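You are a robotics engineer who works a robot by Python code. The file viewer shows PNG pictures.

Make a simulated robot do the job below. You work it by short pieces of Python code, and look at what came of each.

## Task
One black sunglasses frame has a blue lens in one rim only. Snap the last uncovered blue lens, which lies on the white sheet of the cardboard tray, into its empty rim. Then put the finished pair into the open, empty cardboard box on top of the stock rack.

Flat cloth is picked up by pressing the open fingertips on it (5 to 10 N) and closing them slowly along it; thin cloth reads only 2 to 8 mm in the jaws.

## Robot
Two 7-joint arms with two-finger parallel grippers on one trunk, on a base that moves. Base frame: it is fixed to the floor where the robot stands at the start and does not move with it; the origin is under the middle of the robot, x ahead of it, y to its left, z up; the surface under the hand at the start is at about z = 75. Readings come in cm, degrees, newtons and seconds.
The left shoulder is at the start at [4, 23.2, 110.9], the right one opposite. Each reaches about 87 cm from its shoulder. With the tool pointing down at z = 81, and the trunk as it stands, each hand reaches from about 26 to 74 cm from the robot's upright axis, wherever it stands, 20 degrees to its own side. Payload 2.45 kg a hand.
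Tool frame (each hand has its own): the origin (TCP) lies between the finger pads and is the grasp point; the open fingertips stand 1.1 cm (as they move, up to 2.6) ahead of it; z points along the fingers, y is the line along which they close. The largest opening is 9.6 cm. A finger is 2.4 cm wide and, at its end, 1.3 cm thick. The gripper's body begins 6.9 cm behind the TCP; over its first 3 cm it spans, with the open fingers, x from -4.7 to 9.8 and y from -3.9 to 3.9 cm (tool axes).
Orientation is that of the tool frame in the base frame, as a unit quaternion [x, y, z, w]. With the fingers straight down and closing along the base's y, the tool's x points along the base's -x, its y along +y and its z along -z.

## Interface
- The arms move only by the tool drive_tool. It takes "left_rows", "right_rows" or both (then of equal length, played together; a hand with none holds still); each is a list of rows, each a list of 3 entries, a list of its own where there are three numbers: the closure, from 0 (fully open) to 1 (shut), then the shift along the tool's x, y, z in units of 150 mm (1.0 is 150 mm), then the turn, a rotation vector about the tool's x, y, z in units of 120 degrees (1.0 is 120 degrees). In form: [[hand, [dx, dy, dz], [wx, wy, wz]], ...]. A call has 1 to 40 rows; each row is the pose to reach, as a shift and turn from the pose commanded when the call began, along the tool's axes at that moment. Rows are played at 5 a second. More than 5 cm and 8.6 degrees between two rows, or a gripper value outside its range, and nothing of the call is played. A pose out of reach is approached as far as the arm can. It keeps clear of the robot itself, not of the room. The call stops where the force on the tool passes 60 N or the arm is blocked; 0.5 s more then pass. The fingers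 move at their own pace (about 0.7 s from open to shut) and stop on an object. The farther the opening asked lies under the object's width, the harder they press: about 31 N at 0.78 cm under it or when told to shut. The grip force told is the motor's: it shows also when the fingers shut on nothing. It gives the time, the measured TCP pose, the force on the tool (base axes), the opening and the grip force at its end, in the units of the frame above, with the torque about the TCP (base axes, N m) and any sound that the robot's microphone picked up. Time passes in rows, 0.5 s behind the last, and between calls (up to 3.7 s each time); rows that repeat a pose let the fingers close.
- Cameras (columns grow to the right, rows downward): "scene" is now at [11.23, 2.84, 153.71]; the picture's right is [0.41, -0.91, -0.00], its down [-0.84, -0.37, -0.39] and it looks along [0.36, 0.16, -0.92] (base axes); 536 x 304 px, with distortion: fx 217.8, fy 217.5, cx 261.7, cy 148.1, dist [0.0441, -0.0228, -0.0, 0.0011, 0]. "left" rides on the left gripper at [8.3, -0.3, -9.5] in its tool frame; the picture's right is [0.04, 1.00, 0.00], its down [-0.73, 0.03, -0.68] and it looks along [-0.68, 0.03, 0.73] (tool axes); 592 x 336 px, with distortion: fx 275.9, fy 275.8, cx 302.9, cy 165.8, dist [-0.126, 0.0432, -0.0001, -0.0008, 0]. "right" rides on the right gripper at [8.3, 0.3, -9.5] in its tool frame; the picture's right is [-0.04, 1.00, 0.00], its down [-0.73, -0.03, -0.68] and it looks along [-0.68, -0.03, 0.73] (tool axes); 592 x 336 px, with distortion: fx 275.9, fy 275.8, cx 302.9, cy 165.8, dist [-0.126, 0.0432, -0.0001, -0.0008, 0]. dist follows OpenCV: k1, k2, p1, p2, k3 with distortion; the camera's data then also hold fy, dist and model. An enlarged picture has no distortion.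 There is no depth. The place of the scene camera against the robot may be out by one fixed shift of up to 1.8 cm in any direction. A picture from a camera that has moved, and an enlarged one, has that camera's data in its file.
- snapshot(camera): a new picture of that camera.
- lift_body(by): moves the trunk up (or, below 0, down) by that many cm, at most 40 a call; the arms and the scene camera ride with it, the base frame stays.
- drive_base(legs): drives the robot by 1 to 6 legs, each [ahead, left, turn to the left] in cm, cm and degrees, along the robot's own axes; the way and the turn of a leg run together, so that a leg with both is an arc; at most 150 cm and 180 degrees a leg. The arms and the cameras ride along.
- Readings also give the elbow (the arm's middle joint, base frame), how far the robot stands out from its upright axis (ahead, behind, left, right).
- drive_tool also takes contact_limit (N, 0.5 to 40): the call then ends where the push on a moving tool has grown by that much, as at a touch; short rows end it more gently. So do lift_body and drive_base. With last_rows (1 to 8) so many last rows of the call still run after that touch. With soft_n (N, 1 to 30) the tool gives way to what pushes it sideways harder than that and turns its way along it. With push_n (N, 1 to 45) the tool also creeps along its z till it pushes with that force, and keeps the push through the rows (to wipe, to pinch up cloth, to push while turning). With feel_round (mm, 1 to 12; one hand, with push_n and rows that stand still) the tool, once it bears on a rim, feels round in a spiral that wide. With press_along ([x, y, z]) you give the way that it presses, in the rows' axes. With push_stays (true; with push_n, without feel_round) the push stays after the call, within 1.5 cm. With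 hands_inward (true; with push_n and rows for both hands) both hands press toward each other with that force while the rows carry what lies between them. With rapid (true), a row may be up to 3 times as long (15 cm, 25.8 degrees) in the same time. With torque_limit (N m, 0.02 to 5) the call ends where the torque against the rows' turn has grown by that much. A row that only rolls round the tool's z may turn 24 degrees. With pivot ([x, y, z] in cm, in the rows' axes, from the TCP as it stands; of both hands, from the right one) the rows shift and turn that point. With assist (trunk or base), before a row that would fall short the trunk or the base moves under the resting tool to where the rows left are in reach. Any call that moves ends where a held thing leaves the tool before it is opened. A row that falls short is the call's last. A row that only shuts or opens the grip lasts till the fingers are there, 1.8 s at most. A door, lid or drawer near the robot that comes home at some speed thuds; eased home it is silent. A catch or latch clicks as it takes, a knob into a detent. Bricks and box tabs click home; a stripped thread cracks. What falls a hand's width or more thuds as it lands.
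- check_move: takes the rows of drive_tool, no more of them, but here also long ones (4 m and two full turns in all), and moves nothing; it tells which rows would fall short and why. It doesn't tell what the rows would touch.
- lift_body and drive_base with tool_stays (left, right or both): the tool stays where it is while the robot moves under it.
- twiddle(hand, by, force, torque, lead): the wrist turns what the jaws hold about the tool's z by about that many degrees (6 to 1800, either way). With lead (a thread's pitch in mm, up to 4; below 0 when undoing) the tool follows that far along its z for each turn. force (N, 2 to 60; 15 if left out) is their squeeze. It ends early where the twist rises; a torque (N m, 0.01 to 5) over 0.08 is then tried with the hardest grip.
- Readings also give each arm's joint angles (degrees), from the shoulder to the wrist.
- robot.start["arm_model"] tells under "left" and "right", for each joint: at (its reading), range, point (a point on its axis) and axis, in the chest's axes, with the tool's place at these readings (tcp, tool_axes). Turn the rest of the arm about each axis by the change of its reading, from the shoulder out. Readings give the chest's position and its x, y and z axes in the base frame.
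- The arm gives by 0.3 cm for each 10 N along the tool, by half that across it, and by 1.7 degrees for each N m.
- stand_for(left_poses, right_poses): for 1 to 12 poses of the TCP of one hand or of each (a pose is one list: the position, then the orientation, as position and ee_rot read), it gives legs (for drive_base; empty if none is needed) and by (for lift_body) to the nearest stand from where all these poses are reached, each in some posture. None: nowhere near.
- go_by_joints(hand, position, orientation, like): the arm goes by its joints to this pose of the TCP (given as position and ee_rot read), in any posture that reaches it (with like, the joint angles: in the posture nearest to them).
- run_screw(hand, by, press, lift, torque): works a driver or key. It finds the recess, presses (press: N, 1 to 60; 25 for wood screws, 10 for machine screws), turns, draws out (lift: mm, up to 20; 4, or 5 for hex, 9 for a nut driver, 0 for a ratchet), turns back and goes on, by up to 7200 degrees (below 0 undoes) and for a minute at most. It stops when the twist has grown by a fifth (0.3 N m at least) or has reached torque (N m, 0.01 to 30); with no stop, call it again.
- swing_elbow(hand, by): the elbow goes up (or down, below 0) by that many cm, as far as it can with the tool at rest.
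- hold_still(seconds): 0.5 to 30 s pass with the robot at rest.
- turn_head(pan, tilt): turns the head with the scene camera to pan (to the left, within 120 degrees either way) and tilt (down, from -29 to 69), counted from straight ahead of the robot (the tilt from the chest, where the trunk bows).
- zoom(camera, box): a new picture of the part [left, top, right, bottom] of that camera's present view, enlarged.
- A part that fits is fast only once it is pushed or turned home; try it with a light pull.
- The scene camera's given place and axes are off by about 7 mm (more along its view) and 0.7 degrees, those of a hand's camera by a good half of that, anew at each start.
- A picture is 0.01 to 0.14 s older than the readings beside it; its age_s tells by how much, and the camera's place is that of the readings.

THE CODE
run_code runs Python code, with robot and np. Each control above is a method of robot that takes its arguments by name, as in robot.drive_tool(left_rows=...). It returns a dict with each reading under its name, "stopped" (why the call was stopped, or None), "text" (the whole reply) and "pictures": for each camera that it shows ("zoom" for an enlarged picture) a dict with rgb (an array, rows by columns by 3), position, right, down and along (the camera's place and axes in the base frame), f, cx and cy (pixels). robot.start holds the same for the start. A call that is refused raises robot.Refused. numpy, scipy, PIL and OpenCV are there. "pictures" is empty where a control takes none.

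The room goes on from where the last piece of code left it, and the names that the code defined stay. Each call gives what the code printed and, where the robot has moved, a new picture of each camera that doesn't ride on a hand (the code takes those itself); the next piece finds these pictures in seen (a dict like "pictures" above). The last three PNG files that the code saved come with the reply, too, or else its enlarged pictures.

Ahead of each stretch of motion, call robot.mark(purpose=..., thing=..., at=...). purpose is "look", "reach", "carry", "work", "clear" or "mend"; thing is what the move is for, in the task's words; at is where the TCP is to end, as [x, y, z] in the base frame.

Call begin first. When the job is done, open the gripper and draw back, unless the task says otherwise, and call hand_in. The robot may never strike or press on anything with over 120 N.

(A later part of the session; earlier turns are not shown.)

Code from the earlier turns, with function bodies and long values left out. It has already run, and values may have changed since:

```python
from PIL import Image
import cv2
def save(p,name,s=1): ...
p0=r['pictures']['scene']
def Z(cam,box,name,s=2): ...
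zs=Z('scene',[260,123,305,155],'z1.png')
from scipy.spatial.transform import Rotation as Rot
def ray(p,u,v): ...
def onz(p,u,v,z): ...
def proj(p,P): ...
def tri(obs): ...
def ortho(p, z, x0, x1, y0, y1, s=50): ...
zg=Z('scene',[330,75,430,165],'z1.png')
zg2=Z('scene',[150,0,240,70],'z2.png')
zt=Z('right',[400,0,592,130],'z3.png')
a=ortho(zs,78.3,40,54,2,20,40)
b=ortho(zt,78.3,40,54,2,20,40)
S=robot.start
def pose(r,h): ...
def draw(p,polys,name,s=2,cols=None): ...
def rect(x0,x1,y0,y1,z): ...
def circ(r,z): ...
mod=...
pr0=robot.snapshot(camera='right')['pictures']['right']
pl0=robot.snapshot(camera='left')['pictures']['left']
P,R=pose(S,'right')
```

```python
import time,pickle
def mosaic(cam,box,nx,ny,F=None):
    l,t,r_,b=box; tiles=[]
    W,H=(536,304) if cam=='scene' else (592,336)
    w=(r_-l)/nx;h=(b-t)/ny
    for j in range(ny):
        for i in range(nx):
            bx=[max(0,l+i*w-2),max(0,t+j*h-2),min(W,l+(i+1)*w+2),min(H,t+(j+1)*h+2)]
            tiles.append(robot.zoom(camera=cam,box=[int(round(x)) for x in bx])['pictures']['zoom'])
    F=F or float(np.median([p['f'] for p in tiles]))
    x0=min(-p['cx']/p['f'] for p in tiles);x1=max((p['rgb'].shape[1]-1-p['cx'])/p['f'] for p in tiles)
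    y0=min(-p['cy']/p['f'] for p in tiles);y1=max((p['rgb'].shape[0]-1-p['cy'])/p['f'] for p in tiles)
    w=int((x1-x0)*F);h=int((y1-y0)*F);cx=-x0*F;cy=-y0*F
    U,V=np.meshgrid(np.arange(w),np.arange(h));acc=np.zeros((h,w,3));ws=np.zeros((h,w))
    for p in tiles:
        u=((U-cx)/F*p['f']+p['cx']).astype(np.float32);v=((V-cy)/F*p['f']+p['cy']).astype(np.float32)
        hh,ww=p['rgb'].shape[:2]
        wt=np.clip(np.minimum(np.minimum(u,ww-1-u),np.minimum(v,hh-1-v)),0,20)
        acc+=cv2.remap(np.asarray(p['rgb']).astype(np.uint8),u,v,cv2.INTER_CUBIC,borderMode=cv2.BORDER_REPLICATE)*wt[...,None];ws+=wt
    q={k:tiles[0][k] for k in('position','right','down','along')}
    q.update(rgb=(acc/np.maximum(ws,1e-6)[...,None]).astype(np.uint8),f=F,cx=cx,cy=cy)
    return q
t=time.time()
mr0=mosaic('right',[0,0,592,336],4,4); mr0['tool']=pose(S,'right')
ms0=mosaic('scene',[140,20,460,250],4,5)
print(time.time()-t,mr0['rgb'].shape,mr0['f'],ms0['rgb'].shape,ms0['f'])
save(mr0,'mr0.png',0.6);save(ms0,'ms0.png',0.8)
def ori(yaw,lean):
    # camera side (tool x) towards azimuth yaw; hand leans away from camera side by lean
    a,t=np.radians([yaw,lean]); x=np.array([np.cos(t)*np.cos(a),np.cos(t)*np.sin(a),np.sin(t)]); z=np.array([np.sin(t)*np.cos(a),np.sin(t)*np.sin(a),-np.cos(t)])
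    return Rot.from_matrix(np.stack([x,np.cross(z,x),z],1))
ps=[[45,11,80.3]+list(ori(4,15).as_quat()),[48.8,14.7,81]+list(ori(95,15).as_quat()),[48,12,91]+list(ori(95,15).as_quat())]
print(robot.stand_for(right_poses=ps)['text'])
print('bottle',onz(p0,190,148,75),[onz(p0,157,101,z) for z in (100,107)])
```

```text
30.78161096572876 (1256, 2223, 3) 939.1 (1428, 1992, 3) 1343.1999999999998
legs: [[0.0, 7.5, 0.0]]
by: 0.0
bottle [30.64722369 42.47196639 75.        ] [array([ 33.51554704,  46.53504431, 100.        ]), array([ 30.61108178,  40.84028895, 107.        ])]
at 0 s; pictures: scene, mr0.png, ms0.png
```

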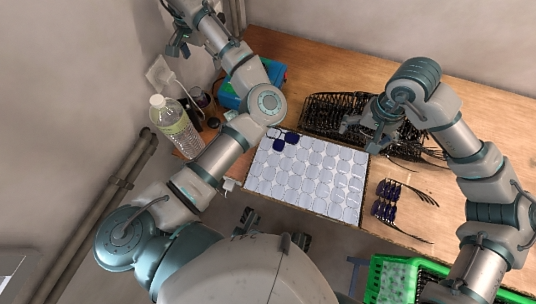

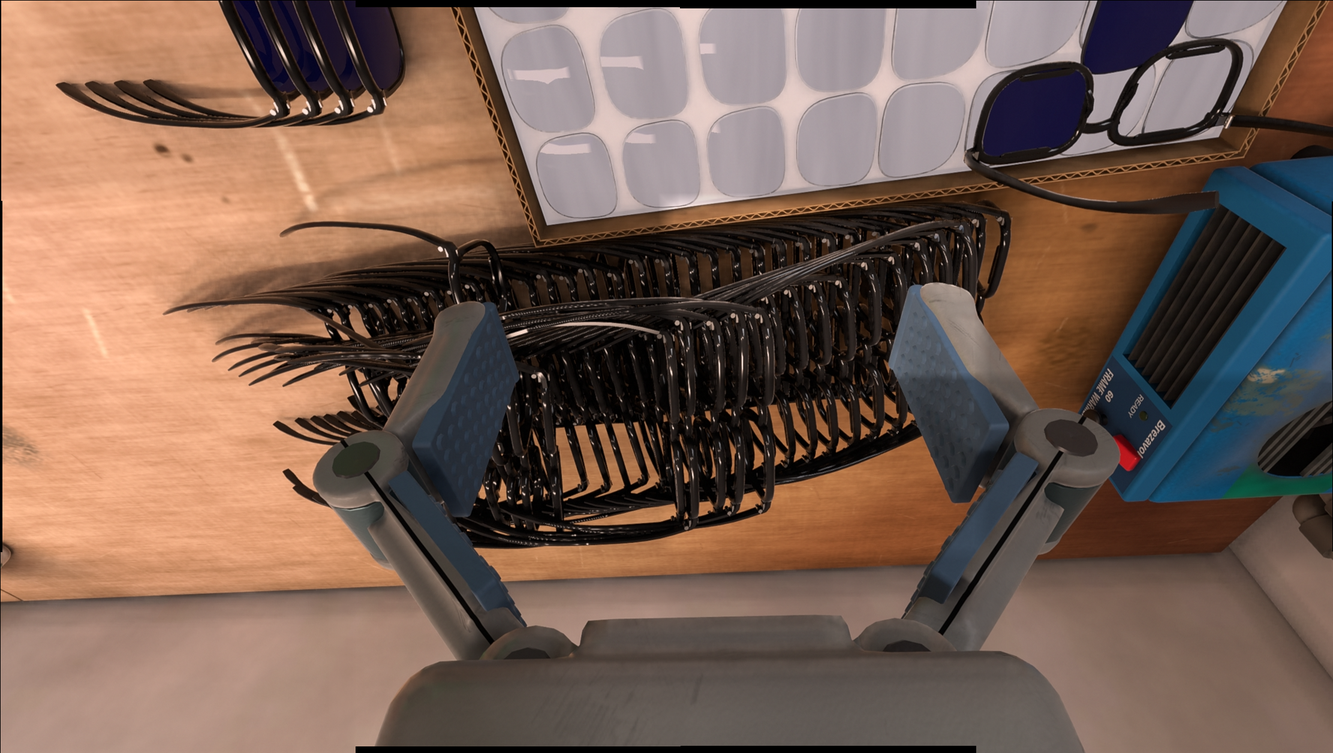

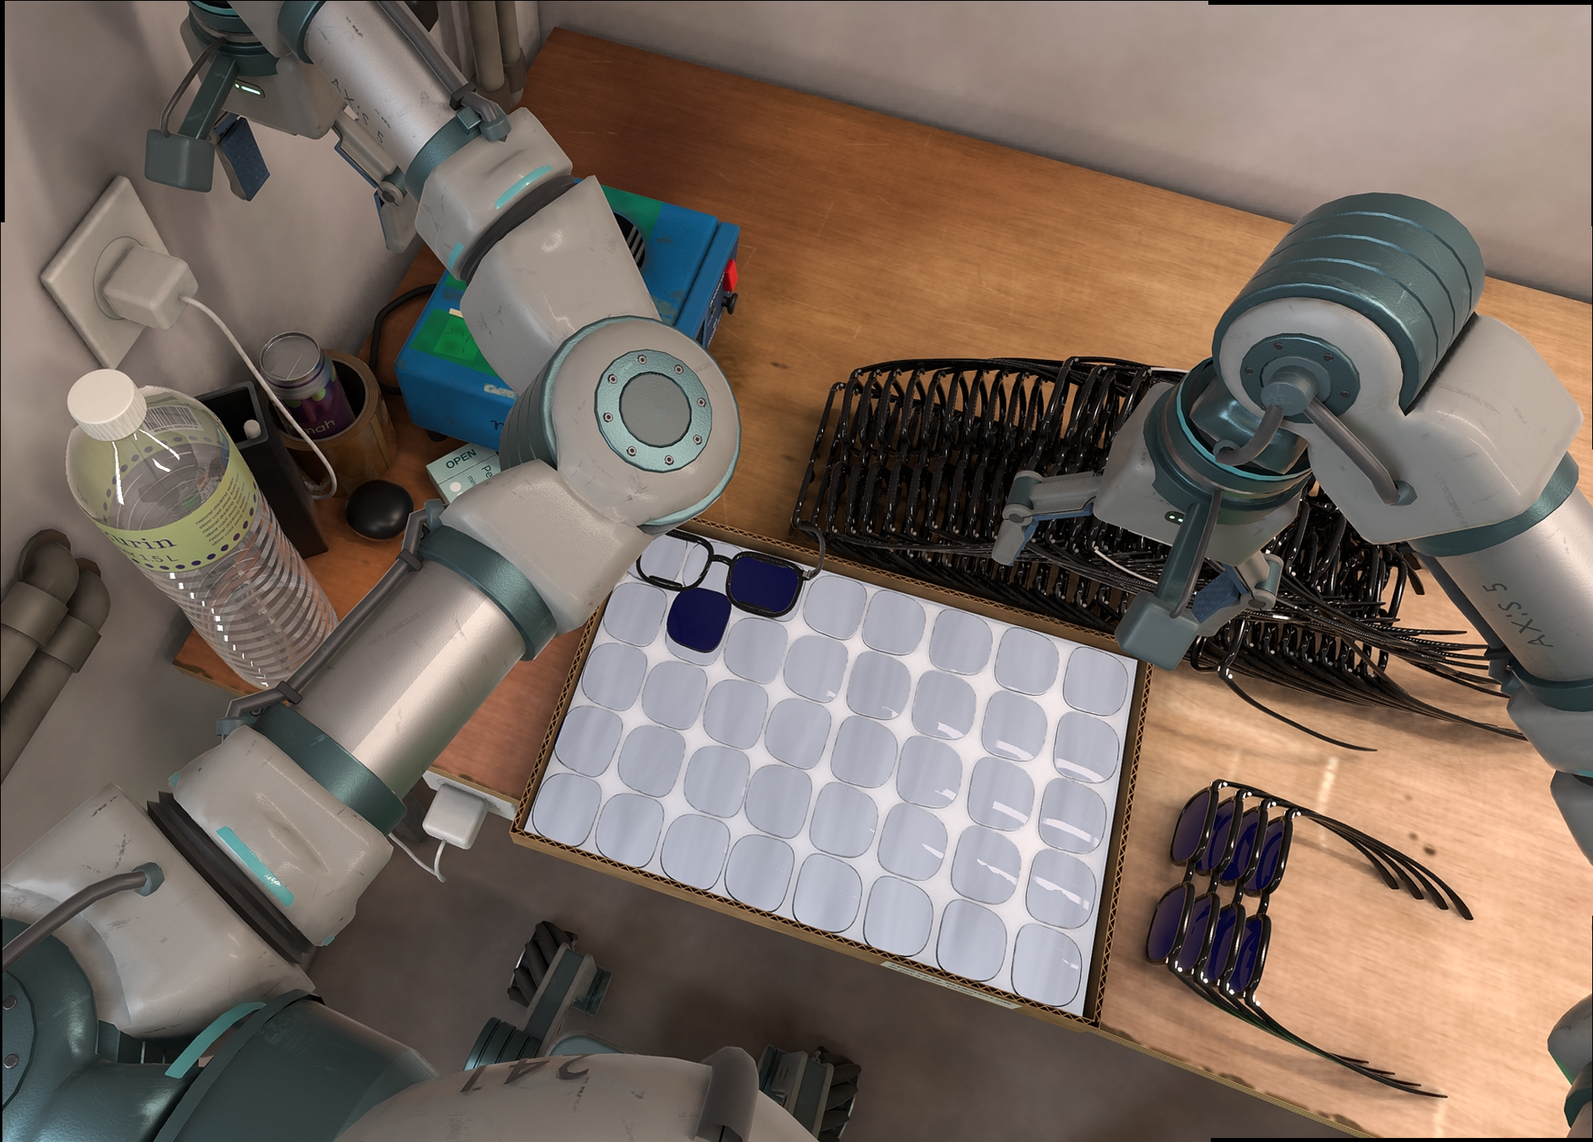

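```python
from scipy.spatial.transform import Slerp
from scipy.interpolate import PchipInterpolator
from scipy.optimize import least_squares
last=dict(S)
def upd(r):
    for k,v in r.items():
        if k!='pictures': last[k]=v
    return r
def row(P0,R0,P,R,g): return [float(g),[float(v) for v in R0.inv().apply(np.array(P,float)-P0)/15],[float(v) for v in np.degrees((R0.inv()*R).as_rotvec())/120]]
def chk(h,wps):
    P0,R0=pose(last,h); return robot.check_move(**{h+'_rows':[row(P0,R0,P,R,0) for P,R in wps]})['text']
print(chk('right',[([42,-2,97],ori(95,5)),([39,8,90],ori(4,15)),([44.5,11,80.3],ori(4,15)),([43,11,90],ori(4,10)),([46,11,92],ori(95,10)),([48.8,14.7,81],ori(95,15))]))
print(chk('left',[([42,22,102],ori(95,5)),([39,12,90],ori(4,15)),([44.5,11,80.3],ori(4,15)),([43,11,90],ori(4,10)),([46,11,92],ori(95,10)),([48.8,14.7,81],ori(95,15))]))
def fk(h,q,st=None):
    st=st or last; m=S['arm_model'][h]; C=np.array(st['chest axes']).T; c=np.array(st['chest position'])
    Rr=np.eye(3);t=np.zeros(3);pts=[]
    for i in range(7):
        p=np.array(m['point'][i]);a=np.array(m['axis'][i]);pts.append(C@(Rr@p+t)+c)
        Ri=Rot.from_rotvec(a/np.linalg.norm(a)*np.radians(q[i]-m['at'][i])).as_matrix()
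        t=t+Rr@(p-Ri@p);Rr=Rr@Ri
    return C@(Rr@np.array(m['tcp'])+t)+c,Rot.from_matrix(C@Rr@np.array(m['tool_axes']).T),np.array(pts)
def ik(h,P,R,q0,st=None):
    rg=np.array(S['arm_model'][h]['range']);q0=np.clip(q0,rg[:,0]+.1,rg[:,1]-.1)
    def f(q):
        p,r,_=fk(h,q,st);return np.r_[p-P,np.degrees((r*R.inv()).as_rotvec())*.3,(q-q0)*0.002]
    s=least_squares(f,q0,bounds=(rg[:,0],rg[:,1]));return s.x,np.linalg.norm(s.fun[:6])
for dz in (0,8,15):
    st=dict(last);st['chest position']=np.array(last['chest position'])+[0,0,dz];q=np.array(last['right_joint angles'])
    for P,R in [([42,-2,97],ori(95,5)),([39,8,90],ori(4,15)),([44.5,11,80.3],ori(4,15)),([43,11,90],ori(4,10)),([46,11,92],ori(95,10)),([48.8,14.7,81],ori(95,15))]:
        q,e=ik('right',np.array(P),R,q,st);pts=fk('right',q,st)[2];print(dz,q.round(),round(e,2),pts[3].round(),pts[5].round())
```

```text
right hand would fall short: row 2, 3, 4, 5, 6 (row 2: the arm would meet the other arm; short by 2.8 cm and 21.0 degrees; another posture of the arm reaches the last pose; with assist the robot looks for a place from which the rows are in reach)
left hand would fall short: row 1, 2, 3, 4, 5, 6 (row 1: joint 2, 3 at its end (1 is at the shoulder); short by 9.2 cm and 38.0 degrees; another posture of the arm reaches the last pose; with assist the robot looks for a place from which the rows are in reach)
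0 [ 79.  18. -60. 109. -97. 113. -10.] 0.0 [ 36. -32. 103.] [ 42.  -4. 118.]
0 [  71.    2.  -71.  110. -125.  115.   89.] 0.0 [ 36. -22.  98.] [ 34.   8. 110.]
0 [  67.    0.  -78.   93. -133.   99.   80.] 0.0 [ 35. -20.  95.] [ 39.  11. 100.]
0 [  74.   -2.  -69.   95. -122.  111.   81.] 0.0 [ 36. -19.  99.] [ 39.  11. 110.]
0 [  79.    2.  -67.   87. -106.  101.  -16.] 0.0 [ 37. -21. 102.] [ 46.   7. 112.]
0 [  71.   -2.  -72.   73. -113.   86.  -26.] 0.0 [ 35. -19.  97.] [ 49.   9. 101.]
8 [  67.   18.  -59.  110. -110.  112.  -15.] 0.0 [ 34. -31. 104.] [ 42.  -4. 118.]
8 [  54.    2.  -68.  108. -144.  115.   77.] 0.0 [ 31. -21.  97.] [ 34.   8. 110.]
8 [  52.   -1.  -72.   87. -149.   96.   70.] 0.0 [ 30. -19.  96.] [ 39.  11. 100.]
8 [  58.   -4.  -65.   93. -140.  111.   72.] 0.0 [ 32. -18.  99.] [ 39.  11. 110.]
8 [  67.    1.  -65.   86. -118.   99.  -21.] 0.0 [ 35. -21. 104.] [ 46.   7. 112.]
8 [  61.   -4.  -69.   66. -123.   82.  -33.] 0.0 [ 33. -18. 100.] [ 49.   9. 101.]
15 [  58.   19.  -61.  108. -120.  108.  -21.] 0.0 [ 31. -32. 107.] [ 42.  -4. 118.]
15 [  38.   -1.  -61.  104. -164.  111.   62.] 0.0 [ 23. -20.  98.] [ 34.   8. 110.]
15 [  40.   -5.  -64.   78. -164.   90.   60.] 0.0 [ 24. -18.  99.] [ 39.  11. 100.]
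15 [  44.   -7.  -59.   89. -157.  108.   61.] 0.0 [ 26. -17. 101.] [ 39.  11. 110.]
15 [  57.   -1.  -62.   82. -129.   97.  -28.] 0.0 [ 32. -20. 106.] [ 46.   7. 112.]
15 [  53.   -8.  -64.   56. -132.   77.  -41.] 0.0 [ 30. -16. 104.] [ 49.   9. 101.]
at 0 s; pictures: scene
```

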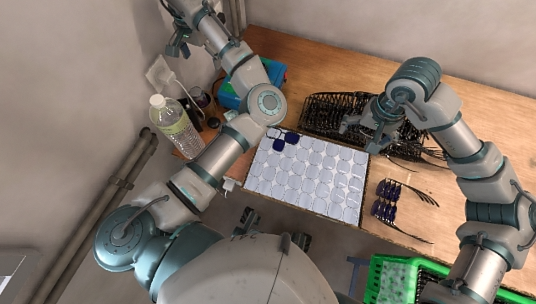

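```python
h='left';P,R=pose(last,h);q=np.array(last['left_joint angles']);rg=np.array(S['arm_model'][h]['range'])
for dz in (0,5,10,15,18,21,24):
    q0=np.clip(q,rg[:,0]+.1,rg[:,1]-.1)
    def f(q):
        p,r,pts=fk(h,q);return np.r_[p-P,np.degrees((r*R.inv()).as_rotvec())*.3,(pts[3][2]-109.6-dz)*.1,(q-q0)*0.001]
    q=least_squares(f,q0,bounds=(rg[:,0],rg[:,1])).x;print(dz,q.round(),fk(h,q)[2][3].round(1))
for uv in [(140,135),(40,300),(0,250),(40,250)]: print(uv,onz(p0,*uv,0).round(),onz(p0,*uv,50).round(),onz(p0,*uv,90).round())
print(onz(pl0,375,40,75),onz(pl0,350,200,75))
```

```text
0 [  91.  -19.   63.   88.  -85. -115.  -68.] [ 37.4  14.9 109.6]
5 [ 101.  -22.   78.   88.  -95. -104.  -68.] [ 36.7  13.2 114.6]
10 [ 111.  -23.   92.   88. -104.  -94.  -66.] [ 35.6  12.8 119.6]
15 [ 122.  -21.  107.   88. -115.  -84.  -62.] [ 34.1  13.6 124.6]
18 [ 128.  -19.  116.   88. -122.  -78.  -59.] [ 32.9  14.8 127.6]
21 [ 134.  -15.  126.   88. -130.  -72.  -54.] [ 31.5  16.7 130.6]
24 [ 141.  -10.  137.   88. -141.  -66.  -47.] [ 29.7  19.7 133.6]
(140, 135) [ 43. 121.   0.] [33. 83. 50.] [24. 52. 90.]
(40, 300) [-70. 109.   0.] [-44.  75.  50.] [-22.  47.  90.]
(0, 250) [-61. 154.   0.] [-37. 105.  50.] [-19.  65.  90.]
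(40, 250) [-50. 129.   0.] [-30.  88.  50.] [-14.  55.  90.]
[54.04773252 49.67050996 75.        ] [85.72152272 51.23076075 75.        ]
at 0 s; pictures: none, as the robot has not moved
```

```python
robot.mark(purpose='clear',thing='room over the blue lens and the sunglasses frame',at=[51.2,40.3,102])
r=upd(robot.swing_elbow(hand='left',by=20));print(r['text'])
print(chk('right',[([42,-2,97],ori(95,5)),([39,8,90],ori(4,15)),([44.5,11,80.3],ori(4,15)),([43,11,90],ori(4,10)),([46,11,92],ori(95,10)),([48.8,14.7,81],ori(95,15))]))
ms1=mosaic('scene',[240,90,320,160],2,2);save(ms1,'a.png',1.5);print(ms1['f'],ms1['position'])
```

```text
t: 1.9
left_position: [51.27, 40.34, 102.0]
left_ee_rot: [0.001, 1.0, 0.0, -0.001]
left_wrist_force: [0.5, 0.7, 0.0]
left_torque: [0.01, 0.04, 0.03]
left_finger_gap: 9.61
left_grasp_force: 0.0
left_joint angles: [132.1, -17.6, 121.1, 89.5, -126.0, -75.1, -57.3]
left_elbow: [32.18, 15.24, 129.48]
right_position: [47.15, -10.6, 99.24]
right_ee_rot: [0.0, 1.0, 0.0, -0.001]
right_wrist_force: [-0.7, 0.3, -0.1]
right_torque: [-0.02, -0.03, 0.01]
right_finger_gap: 9.62
right_grasp_force: 0.0
right_joint angles: [85.7, 28.3, -61.3, 104.3, -93.1, 115.2, -106.9]
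right_elbow: [35.32, -37.14, 107.02]
trunk travel left (down, up): [-27.7, 29.0]
robot x, y, heading: [0.13, 0.29, -0.0]
stands out: [56.6, 27.6, 47.1, 44.6]
chest position: [2.58, 0.09, 110.95]
chest axes: [[0.9948, -0.0001, -0.1016], [0.0001, 1.0, -0.0002], [0.1016, 0.0002, 0.9948]]
head pan, tilt: [24.0, 66.5]
every row is in reach
1713.0500000000002 [ 11.24   2.85 153.71]
at 2 s; pictures: scene, a.png
```

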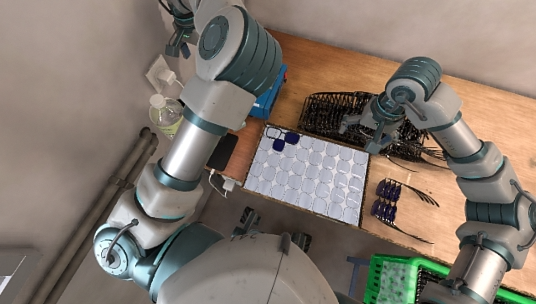

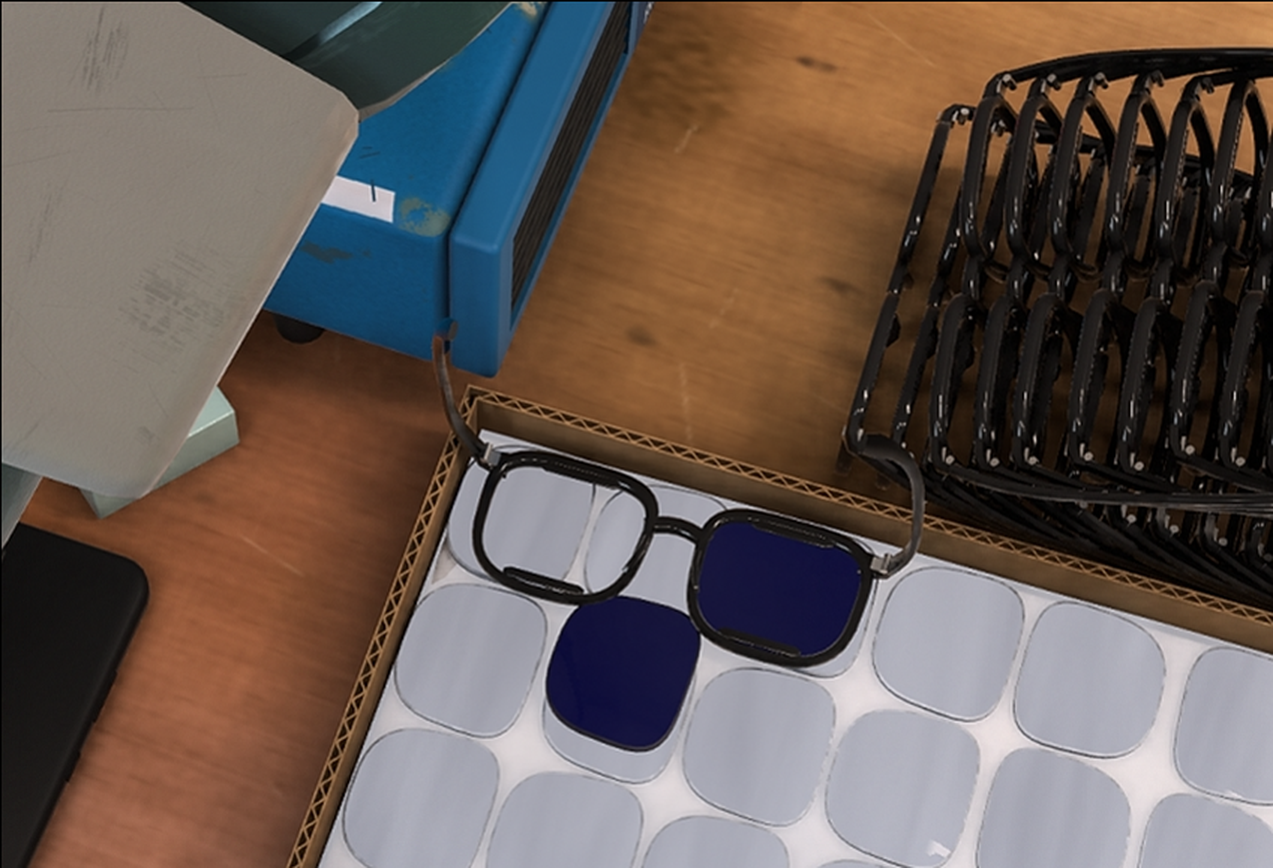

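```python
grip={'left':0.0,'right':0.0}
def plan(h,wps,step=2.5,astep=7.5,nmin=3):
    # wps: list of (P,R,g); smooth path through them
    P0,R0=pose(last,h);Ps=[P0]+[np.array(w[0],float) for w in wps];Rs=[R0]+[w[1] for w in wps];gs=[grip[h]]+[w[2] for w in wps]
    d=[max(np.linalg.norm(Ps[i+1]-Ps[i])/step,np.degrees((Rs[i].inv()*Rs[i+1]).magnitude())/astep,1e-2) for i in range(len(wps))]
    s=np.r_[0,np.cumsum(d)];fp=PchipInterpolator(s,np.array(Ps));fr=Slerp(s,Rot.concatenate(Rs))
    n=max(nmin,int(np.ceil(s[-1]+1.8)))
    v=np.minimum(1,np.minimum(np.arange(1,n+1),np.arange(n,0,-1))*0.37);ss=np.clip(np.cumsum(v)/v.sum()*s[-1],0,s[-1])
    return [(fp(x),fr(x),float(np.interp(x,s,gs))) for x in ss]
def brief(r,h):
    print('stopped:',r['stopped'],'| t',r['t'],'| P',r[h+'_position'],'q',r[h+'_ee_rot'],'| F',r[h+'_wrist_force'],'T',r[h+'_torque'],'| gap',r[h+'_finger_gap'],r[h+'_grasp_force'],'| J',r[h+'_joint angles'],'elb',r[h+'_elbow'])
    for k in r:
        if k not in S and k!='pictures': print('  ',k,':',r[k])
def move(h,wps,step=2.5,astep=7.5,nmin=3,hold=0,**kw):
    pl=plan(h,wps,step,astep,nmin);pl+=pl[-1:]*hold;P0,R0=pose(last,h)
    r=upd(robot.drive_tool(**{h+'_rows':[row(P0,R0,*w) for w in pl]},**kw));grip[h]=wps[-1][2];brief(r,h);return r
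print('L tip',onz(ms1,447/1.5,328/1.5,92.2))
robot.mark(purpose='reach',thing='blue lens',at=[41,1,96])
r=move('right',[([41,1,96],ori(88,12),0.2)])
mr1=mosaic('right',[0,0,592,336],4,4); mr1['tool']=pose(last,'right')
ms2=mosaic('scene',[240,70,380,190],3,3);save(ms2,'a.png',1.3);save(mr1,'b.png',0.6)
```

```text
L tip [46.09082935 17.77141637 92.2       ]
stopped: None | t 5.9 | P [40.79, 1.11, 96.14] q [0.714, 0.692, 0.076, -0.074] | F [-0.9, -0.2, 0.1] T [0.02, 0.0, 0.0] | gap 7.66 0.1 | J [93.9, 23.8, -78.4, 112.9, -87.6, 88.5, 1.0] elb [36.56, -34.46, 110.73]
   right joints allow a turn about the tool's z of : [170.0, -170.0]
at 6 s; pictures: scene, a.png, b.png
```

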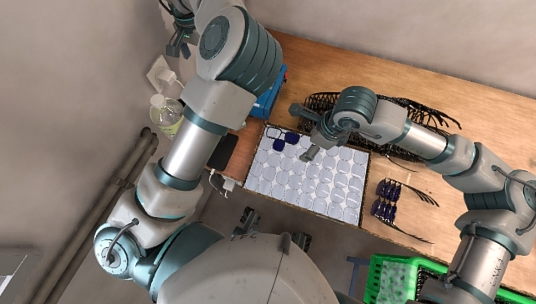

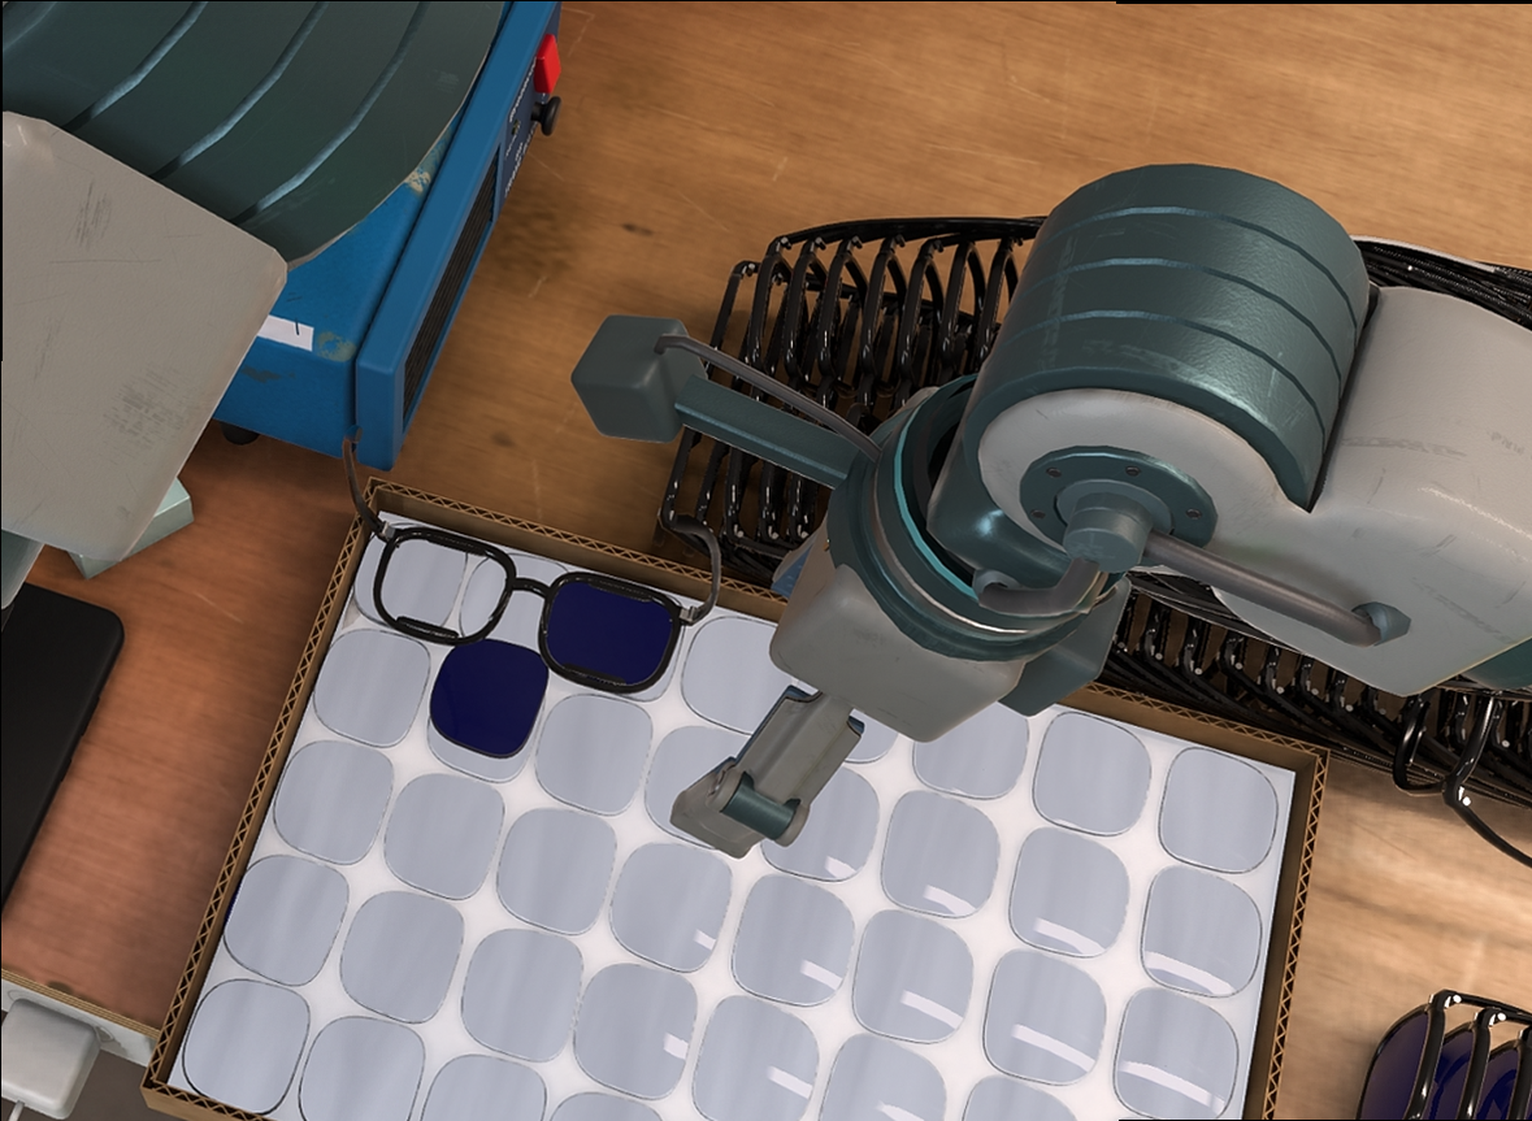

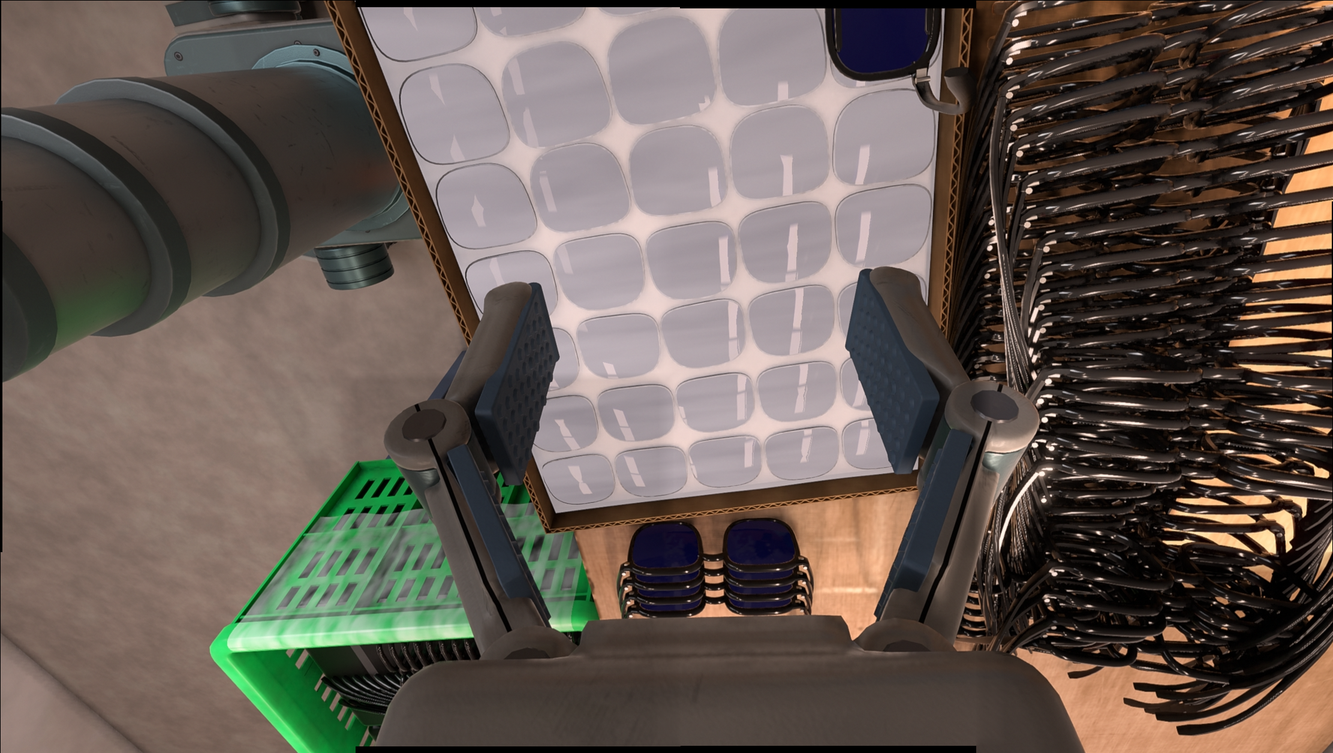

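```python
robot.mark(purpose='reach',thing='blue lens',at=[42,11,93])
r=move('right',[([42,11,93],ori(4,26),0.36)])
mr2=mosaic('right',[0,0,592,336],4,4); mr2['tool']=pose(last,'right')
ms3=mosaic('scene',[220,70,360,190],3,3);save(ms3,'a.png',1.1);save(mr2,'b.png',0.8)
```

```text
stopped: None | t 9.0 | P [41.95, 10.9, 93.05] q [0.974, 0.03, 0.224, -0.006] | F [-0.4, -0.4, -0.5] T [0.02, -0.02, 0.01] | gap 6.04 0.1 | J [93.4, 1.3, -86.6, 107.6, -116.9, 99.1, 99.6] elb [38.43, -21.03, 109.57]
   right joints allow a turn about the tool's z of : [80.0, -280.0]
at 9 s; pictures: scene, a.png, b.png
```

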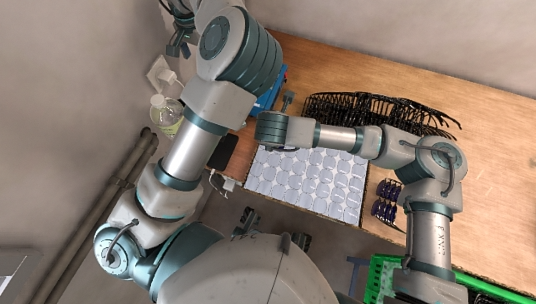

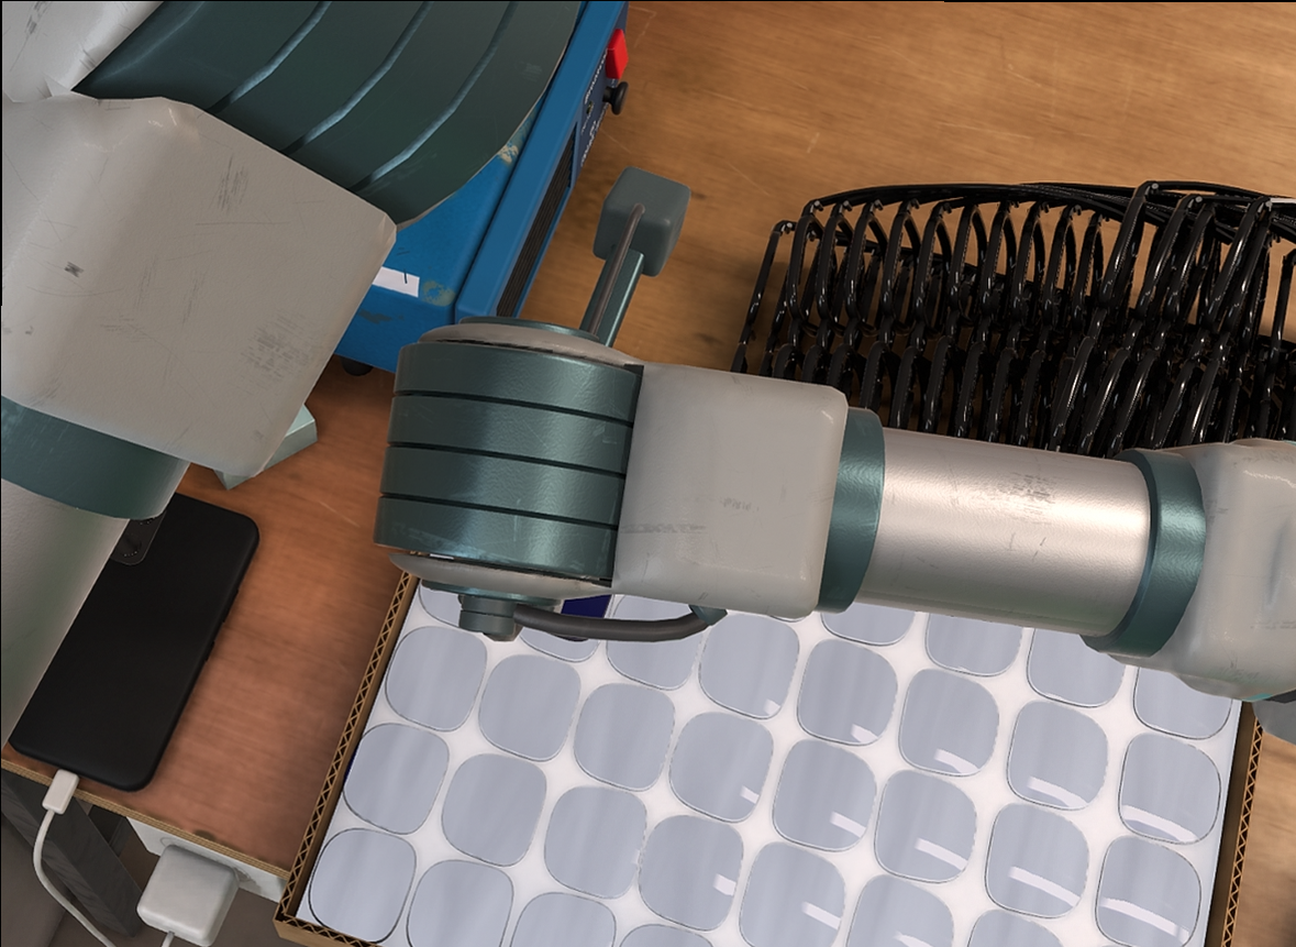

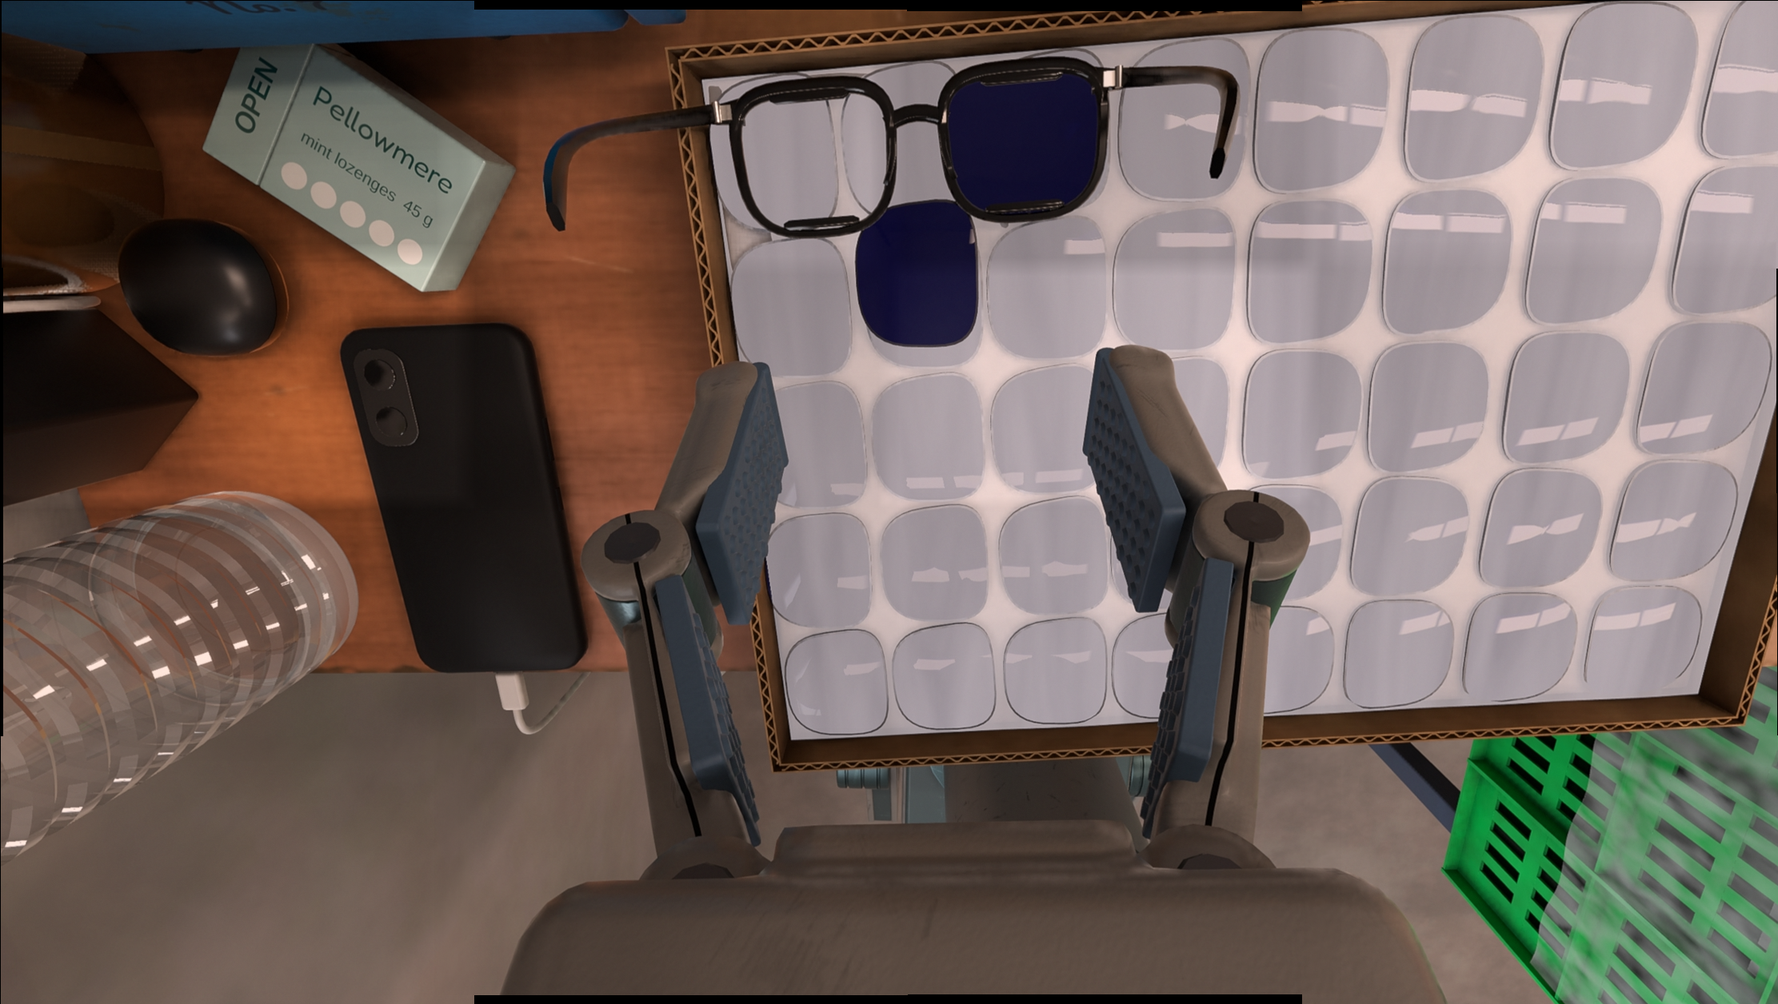

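```python
hr2=mosaic('right',[170,0,420,130],3,3); hr2['tool']=pose(last,'right')
cal=np.zeros(12)
def cor(p,c=None):
    c=cal if c is None else c
    c=c[:6] if 'tool' in p else c[6:12]
    M=np.stack([p['right'],p['down'],p['along']],1);U,_,Vt=np.linalg.svd(M);M=U@Vt
    M2=M@Rot.from_rotvec(np.radians(c[3:6])).as_matrix()
    q=dict(p);q.update(position=np.array(p['position'])+M@c[:3],right=M2[:,0],down=M2[:,1],along=M2[:,2]);return q
V={'r0':mr0,'r1':mr1,'r2':mr2,'s0':ms0,'s1':ms1,'s2':ms2};SC={'r0':.6,'r1':.6,'r2':.8,'s0':.8,'s1':1.5,'s2':1.3}
man={'tFR':{'r0':(532,247),'s2':(1330,752)},'sFR':{'r0':(547,225),'s2':(1295,772),'s0':(1137,660)},
'tFL':{'r0':(1249,157),'r2':(666,48),'s1':(470,386)},'sFL':{'r2':(702,78),'s1':(482,430)},
'tNR':{'r1':(549,533),'r2':(1746,724),'s0':(1098,1026)},'sNR':{'r1':(556,512),'r2':(1698,693)},
'tNL':{'r2':(773,771),'s0':(511,831)},
'Rtip':{'r0':(1217,200),'r1':(955,70),'r2':(1216,174),'s1':(860,444)},'Ltip':{'r2':(560,226),'s1':(447,328)},
'Lh':{'r0':(1228,120),'r2':(716,113),'s1':(486,454)},'Rh':{'r1':(921,76),'r2':(1117,76),'s1':(886,565)}}
tracks={k:{v:((np.array(uv)+.5)/SC[v]-.5) for v,uv in d.items()} for k,d in man.items()}
def BA(tracks,c0,sig=1.5):
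    names=list(tracks)
    def solve(c):
        C={v:cor(p,c) for v,p in V.items()};res=[];Xs={}
        for n in names:
            A=np.zeros((3,3));b=np.zeros(3)
            for v,uv in tracks[n].items():
                o,d=ray(C[v],*uv);w=(C[v]['f']/((o[2]-78)/abs(d[2])))**2;M=(np.eye(3)-np.outer(d,d))*w;A+=M;b+=M@o
            X=np.linalg.solve(A,b);Xs[n]=X
            for v,uv in tracks[n].items(): res+=list(proj(C[v],X)[0]-uv)
        return np.array(res),Xs
    pr=np.array([.3]*3+[.3]*3+[1.]*3+[.6]*3)
    s=least_squares(lambda c:np.r_[solve(c)[0]/sig,c/pr],c0,loss='soft_l1',diff_step=None)
    res,Xs=solve(s.x);print('rms px',np.sqrt(np.mean(res**2)).round(2),'cal',s.x.round(2),'sd',np.sqrt(np.diag(np.linalg.inv(s.jac.T@s.jac))).round(2))
    return s.x,Xs
cal,Xs=BA(tracks,cal)
for n in man: print(n,Xs[n].round(2))
save(hr2,'a.png',1)
```

```text
rms px 1.17 cal [-0.68  0.05 -1.41 -0.76  0.02 -0.2   0.28 -0.02  0.74  0.2  -0.34 -0.36] sd [0.12 0.17 0.41 0.1  0.13 0.24 0.34 0.36 0.99 0.26 0.24 0.26]
tFR [ 52.41 -18.84  85.42]
sFR [ 53.92 -19.28  80.5 ]
tFL [51.8  19.66 79.43]
sFL [51.37 19.04 77.52]
tNR [ 28.45 -23.49  79.21]
sNR [ 28.66 -23.33  77.28]
tNL [24.16 16.91 78.88]
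Rtip [47.22  6.4  92.61]
Ltip [46.07 17.88 92.26]
Lh [50.19 18.41 78.27]
Rh [51.67  4.98 78.28]
at 9 s; pictures: a.png
```

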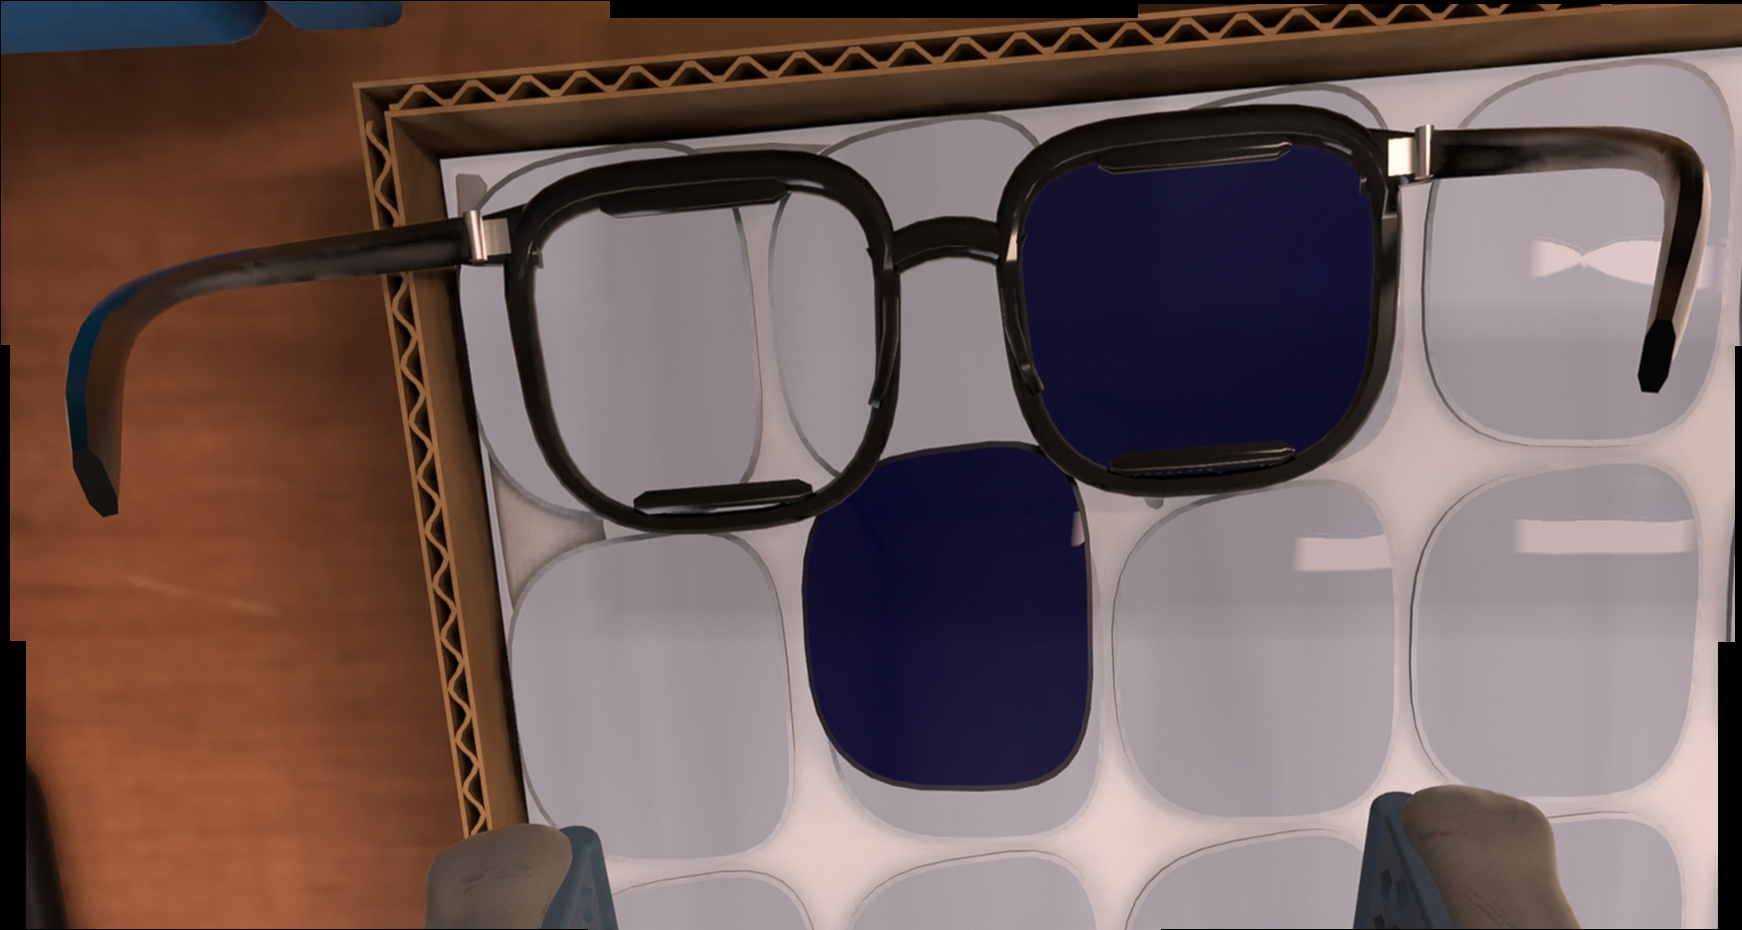

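```python
def crop(p,cx,cy,w,h,s):
    im=np.asarray(p['rgb']);M=np.array([[s,0,w/2-s*cx],[0,s,h/2-s*cy]]);return cv2.warpAffine(im,M,(w,h),flags=cv2.INTER_CUBIC)
def gam(im,g=0.6): return (255*(im/255.)**g).astype(np.uint8)
Image.fromarray(gam(np.hstack([crop(mr0,720,680,800,900,2),crop(mr0,1660,660,800,900,2)]))).save('a.png')
ims=[ortho(cor(V[v]),77.3,22,58,-26,22,16) for v in ('r0','r1','r2','s0')]
Image.fromarray(np.vstack([np.hstack(ims[:2]),np.hstack(ims[2:])])).save('b.png')
for v in ('r0','r1','r2'):
    P,R=V[v]['tool'];print(R.inv().apply(V[v]['position']-P).round(2),R.inv().apply(V[v]['along']).round(4),R.inv().apply(V[v]['right']).round(4))
for v in ('s0','s1','s2'): print(V[v]['position'],V[v]['along'])
```

```text
[ 8.25  0.38 -9.65] [-0.6798 -0.0275  0.7329] [-4.020e-02  9.992e-01  1.000e-04]
[ 8.16  0.3  -9.59] [-0.6803 -0.0267  0.7325] [-3.980e-02  9.992e-01 -5.000e-04]
[ 8.31  0.41 -9.33] [-0.678  -0.0232  0.7347] [-0.0357  0.9993 -0.0016]
[ 11.23   2.84 153.71] [ 0.3597  0.1624 -0.9188]
[ 11.24   2.85 153.71] [ 0.3596  0.1623 -0.9189]
[ 11.12   2.9  153.83] [ 0.3599  0.162  -0.9188]
at 9 s; pictures: a.png, b.png
```

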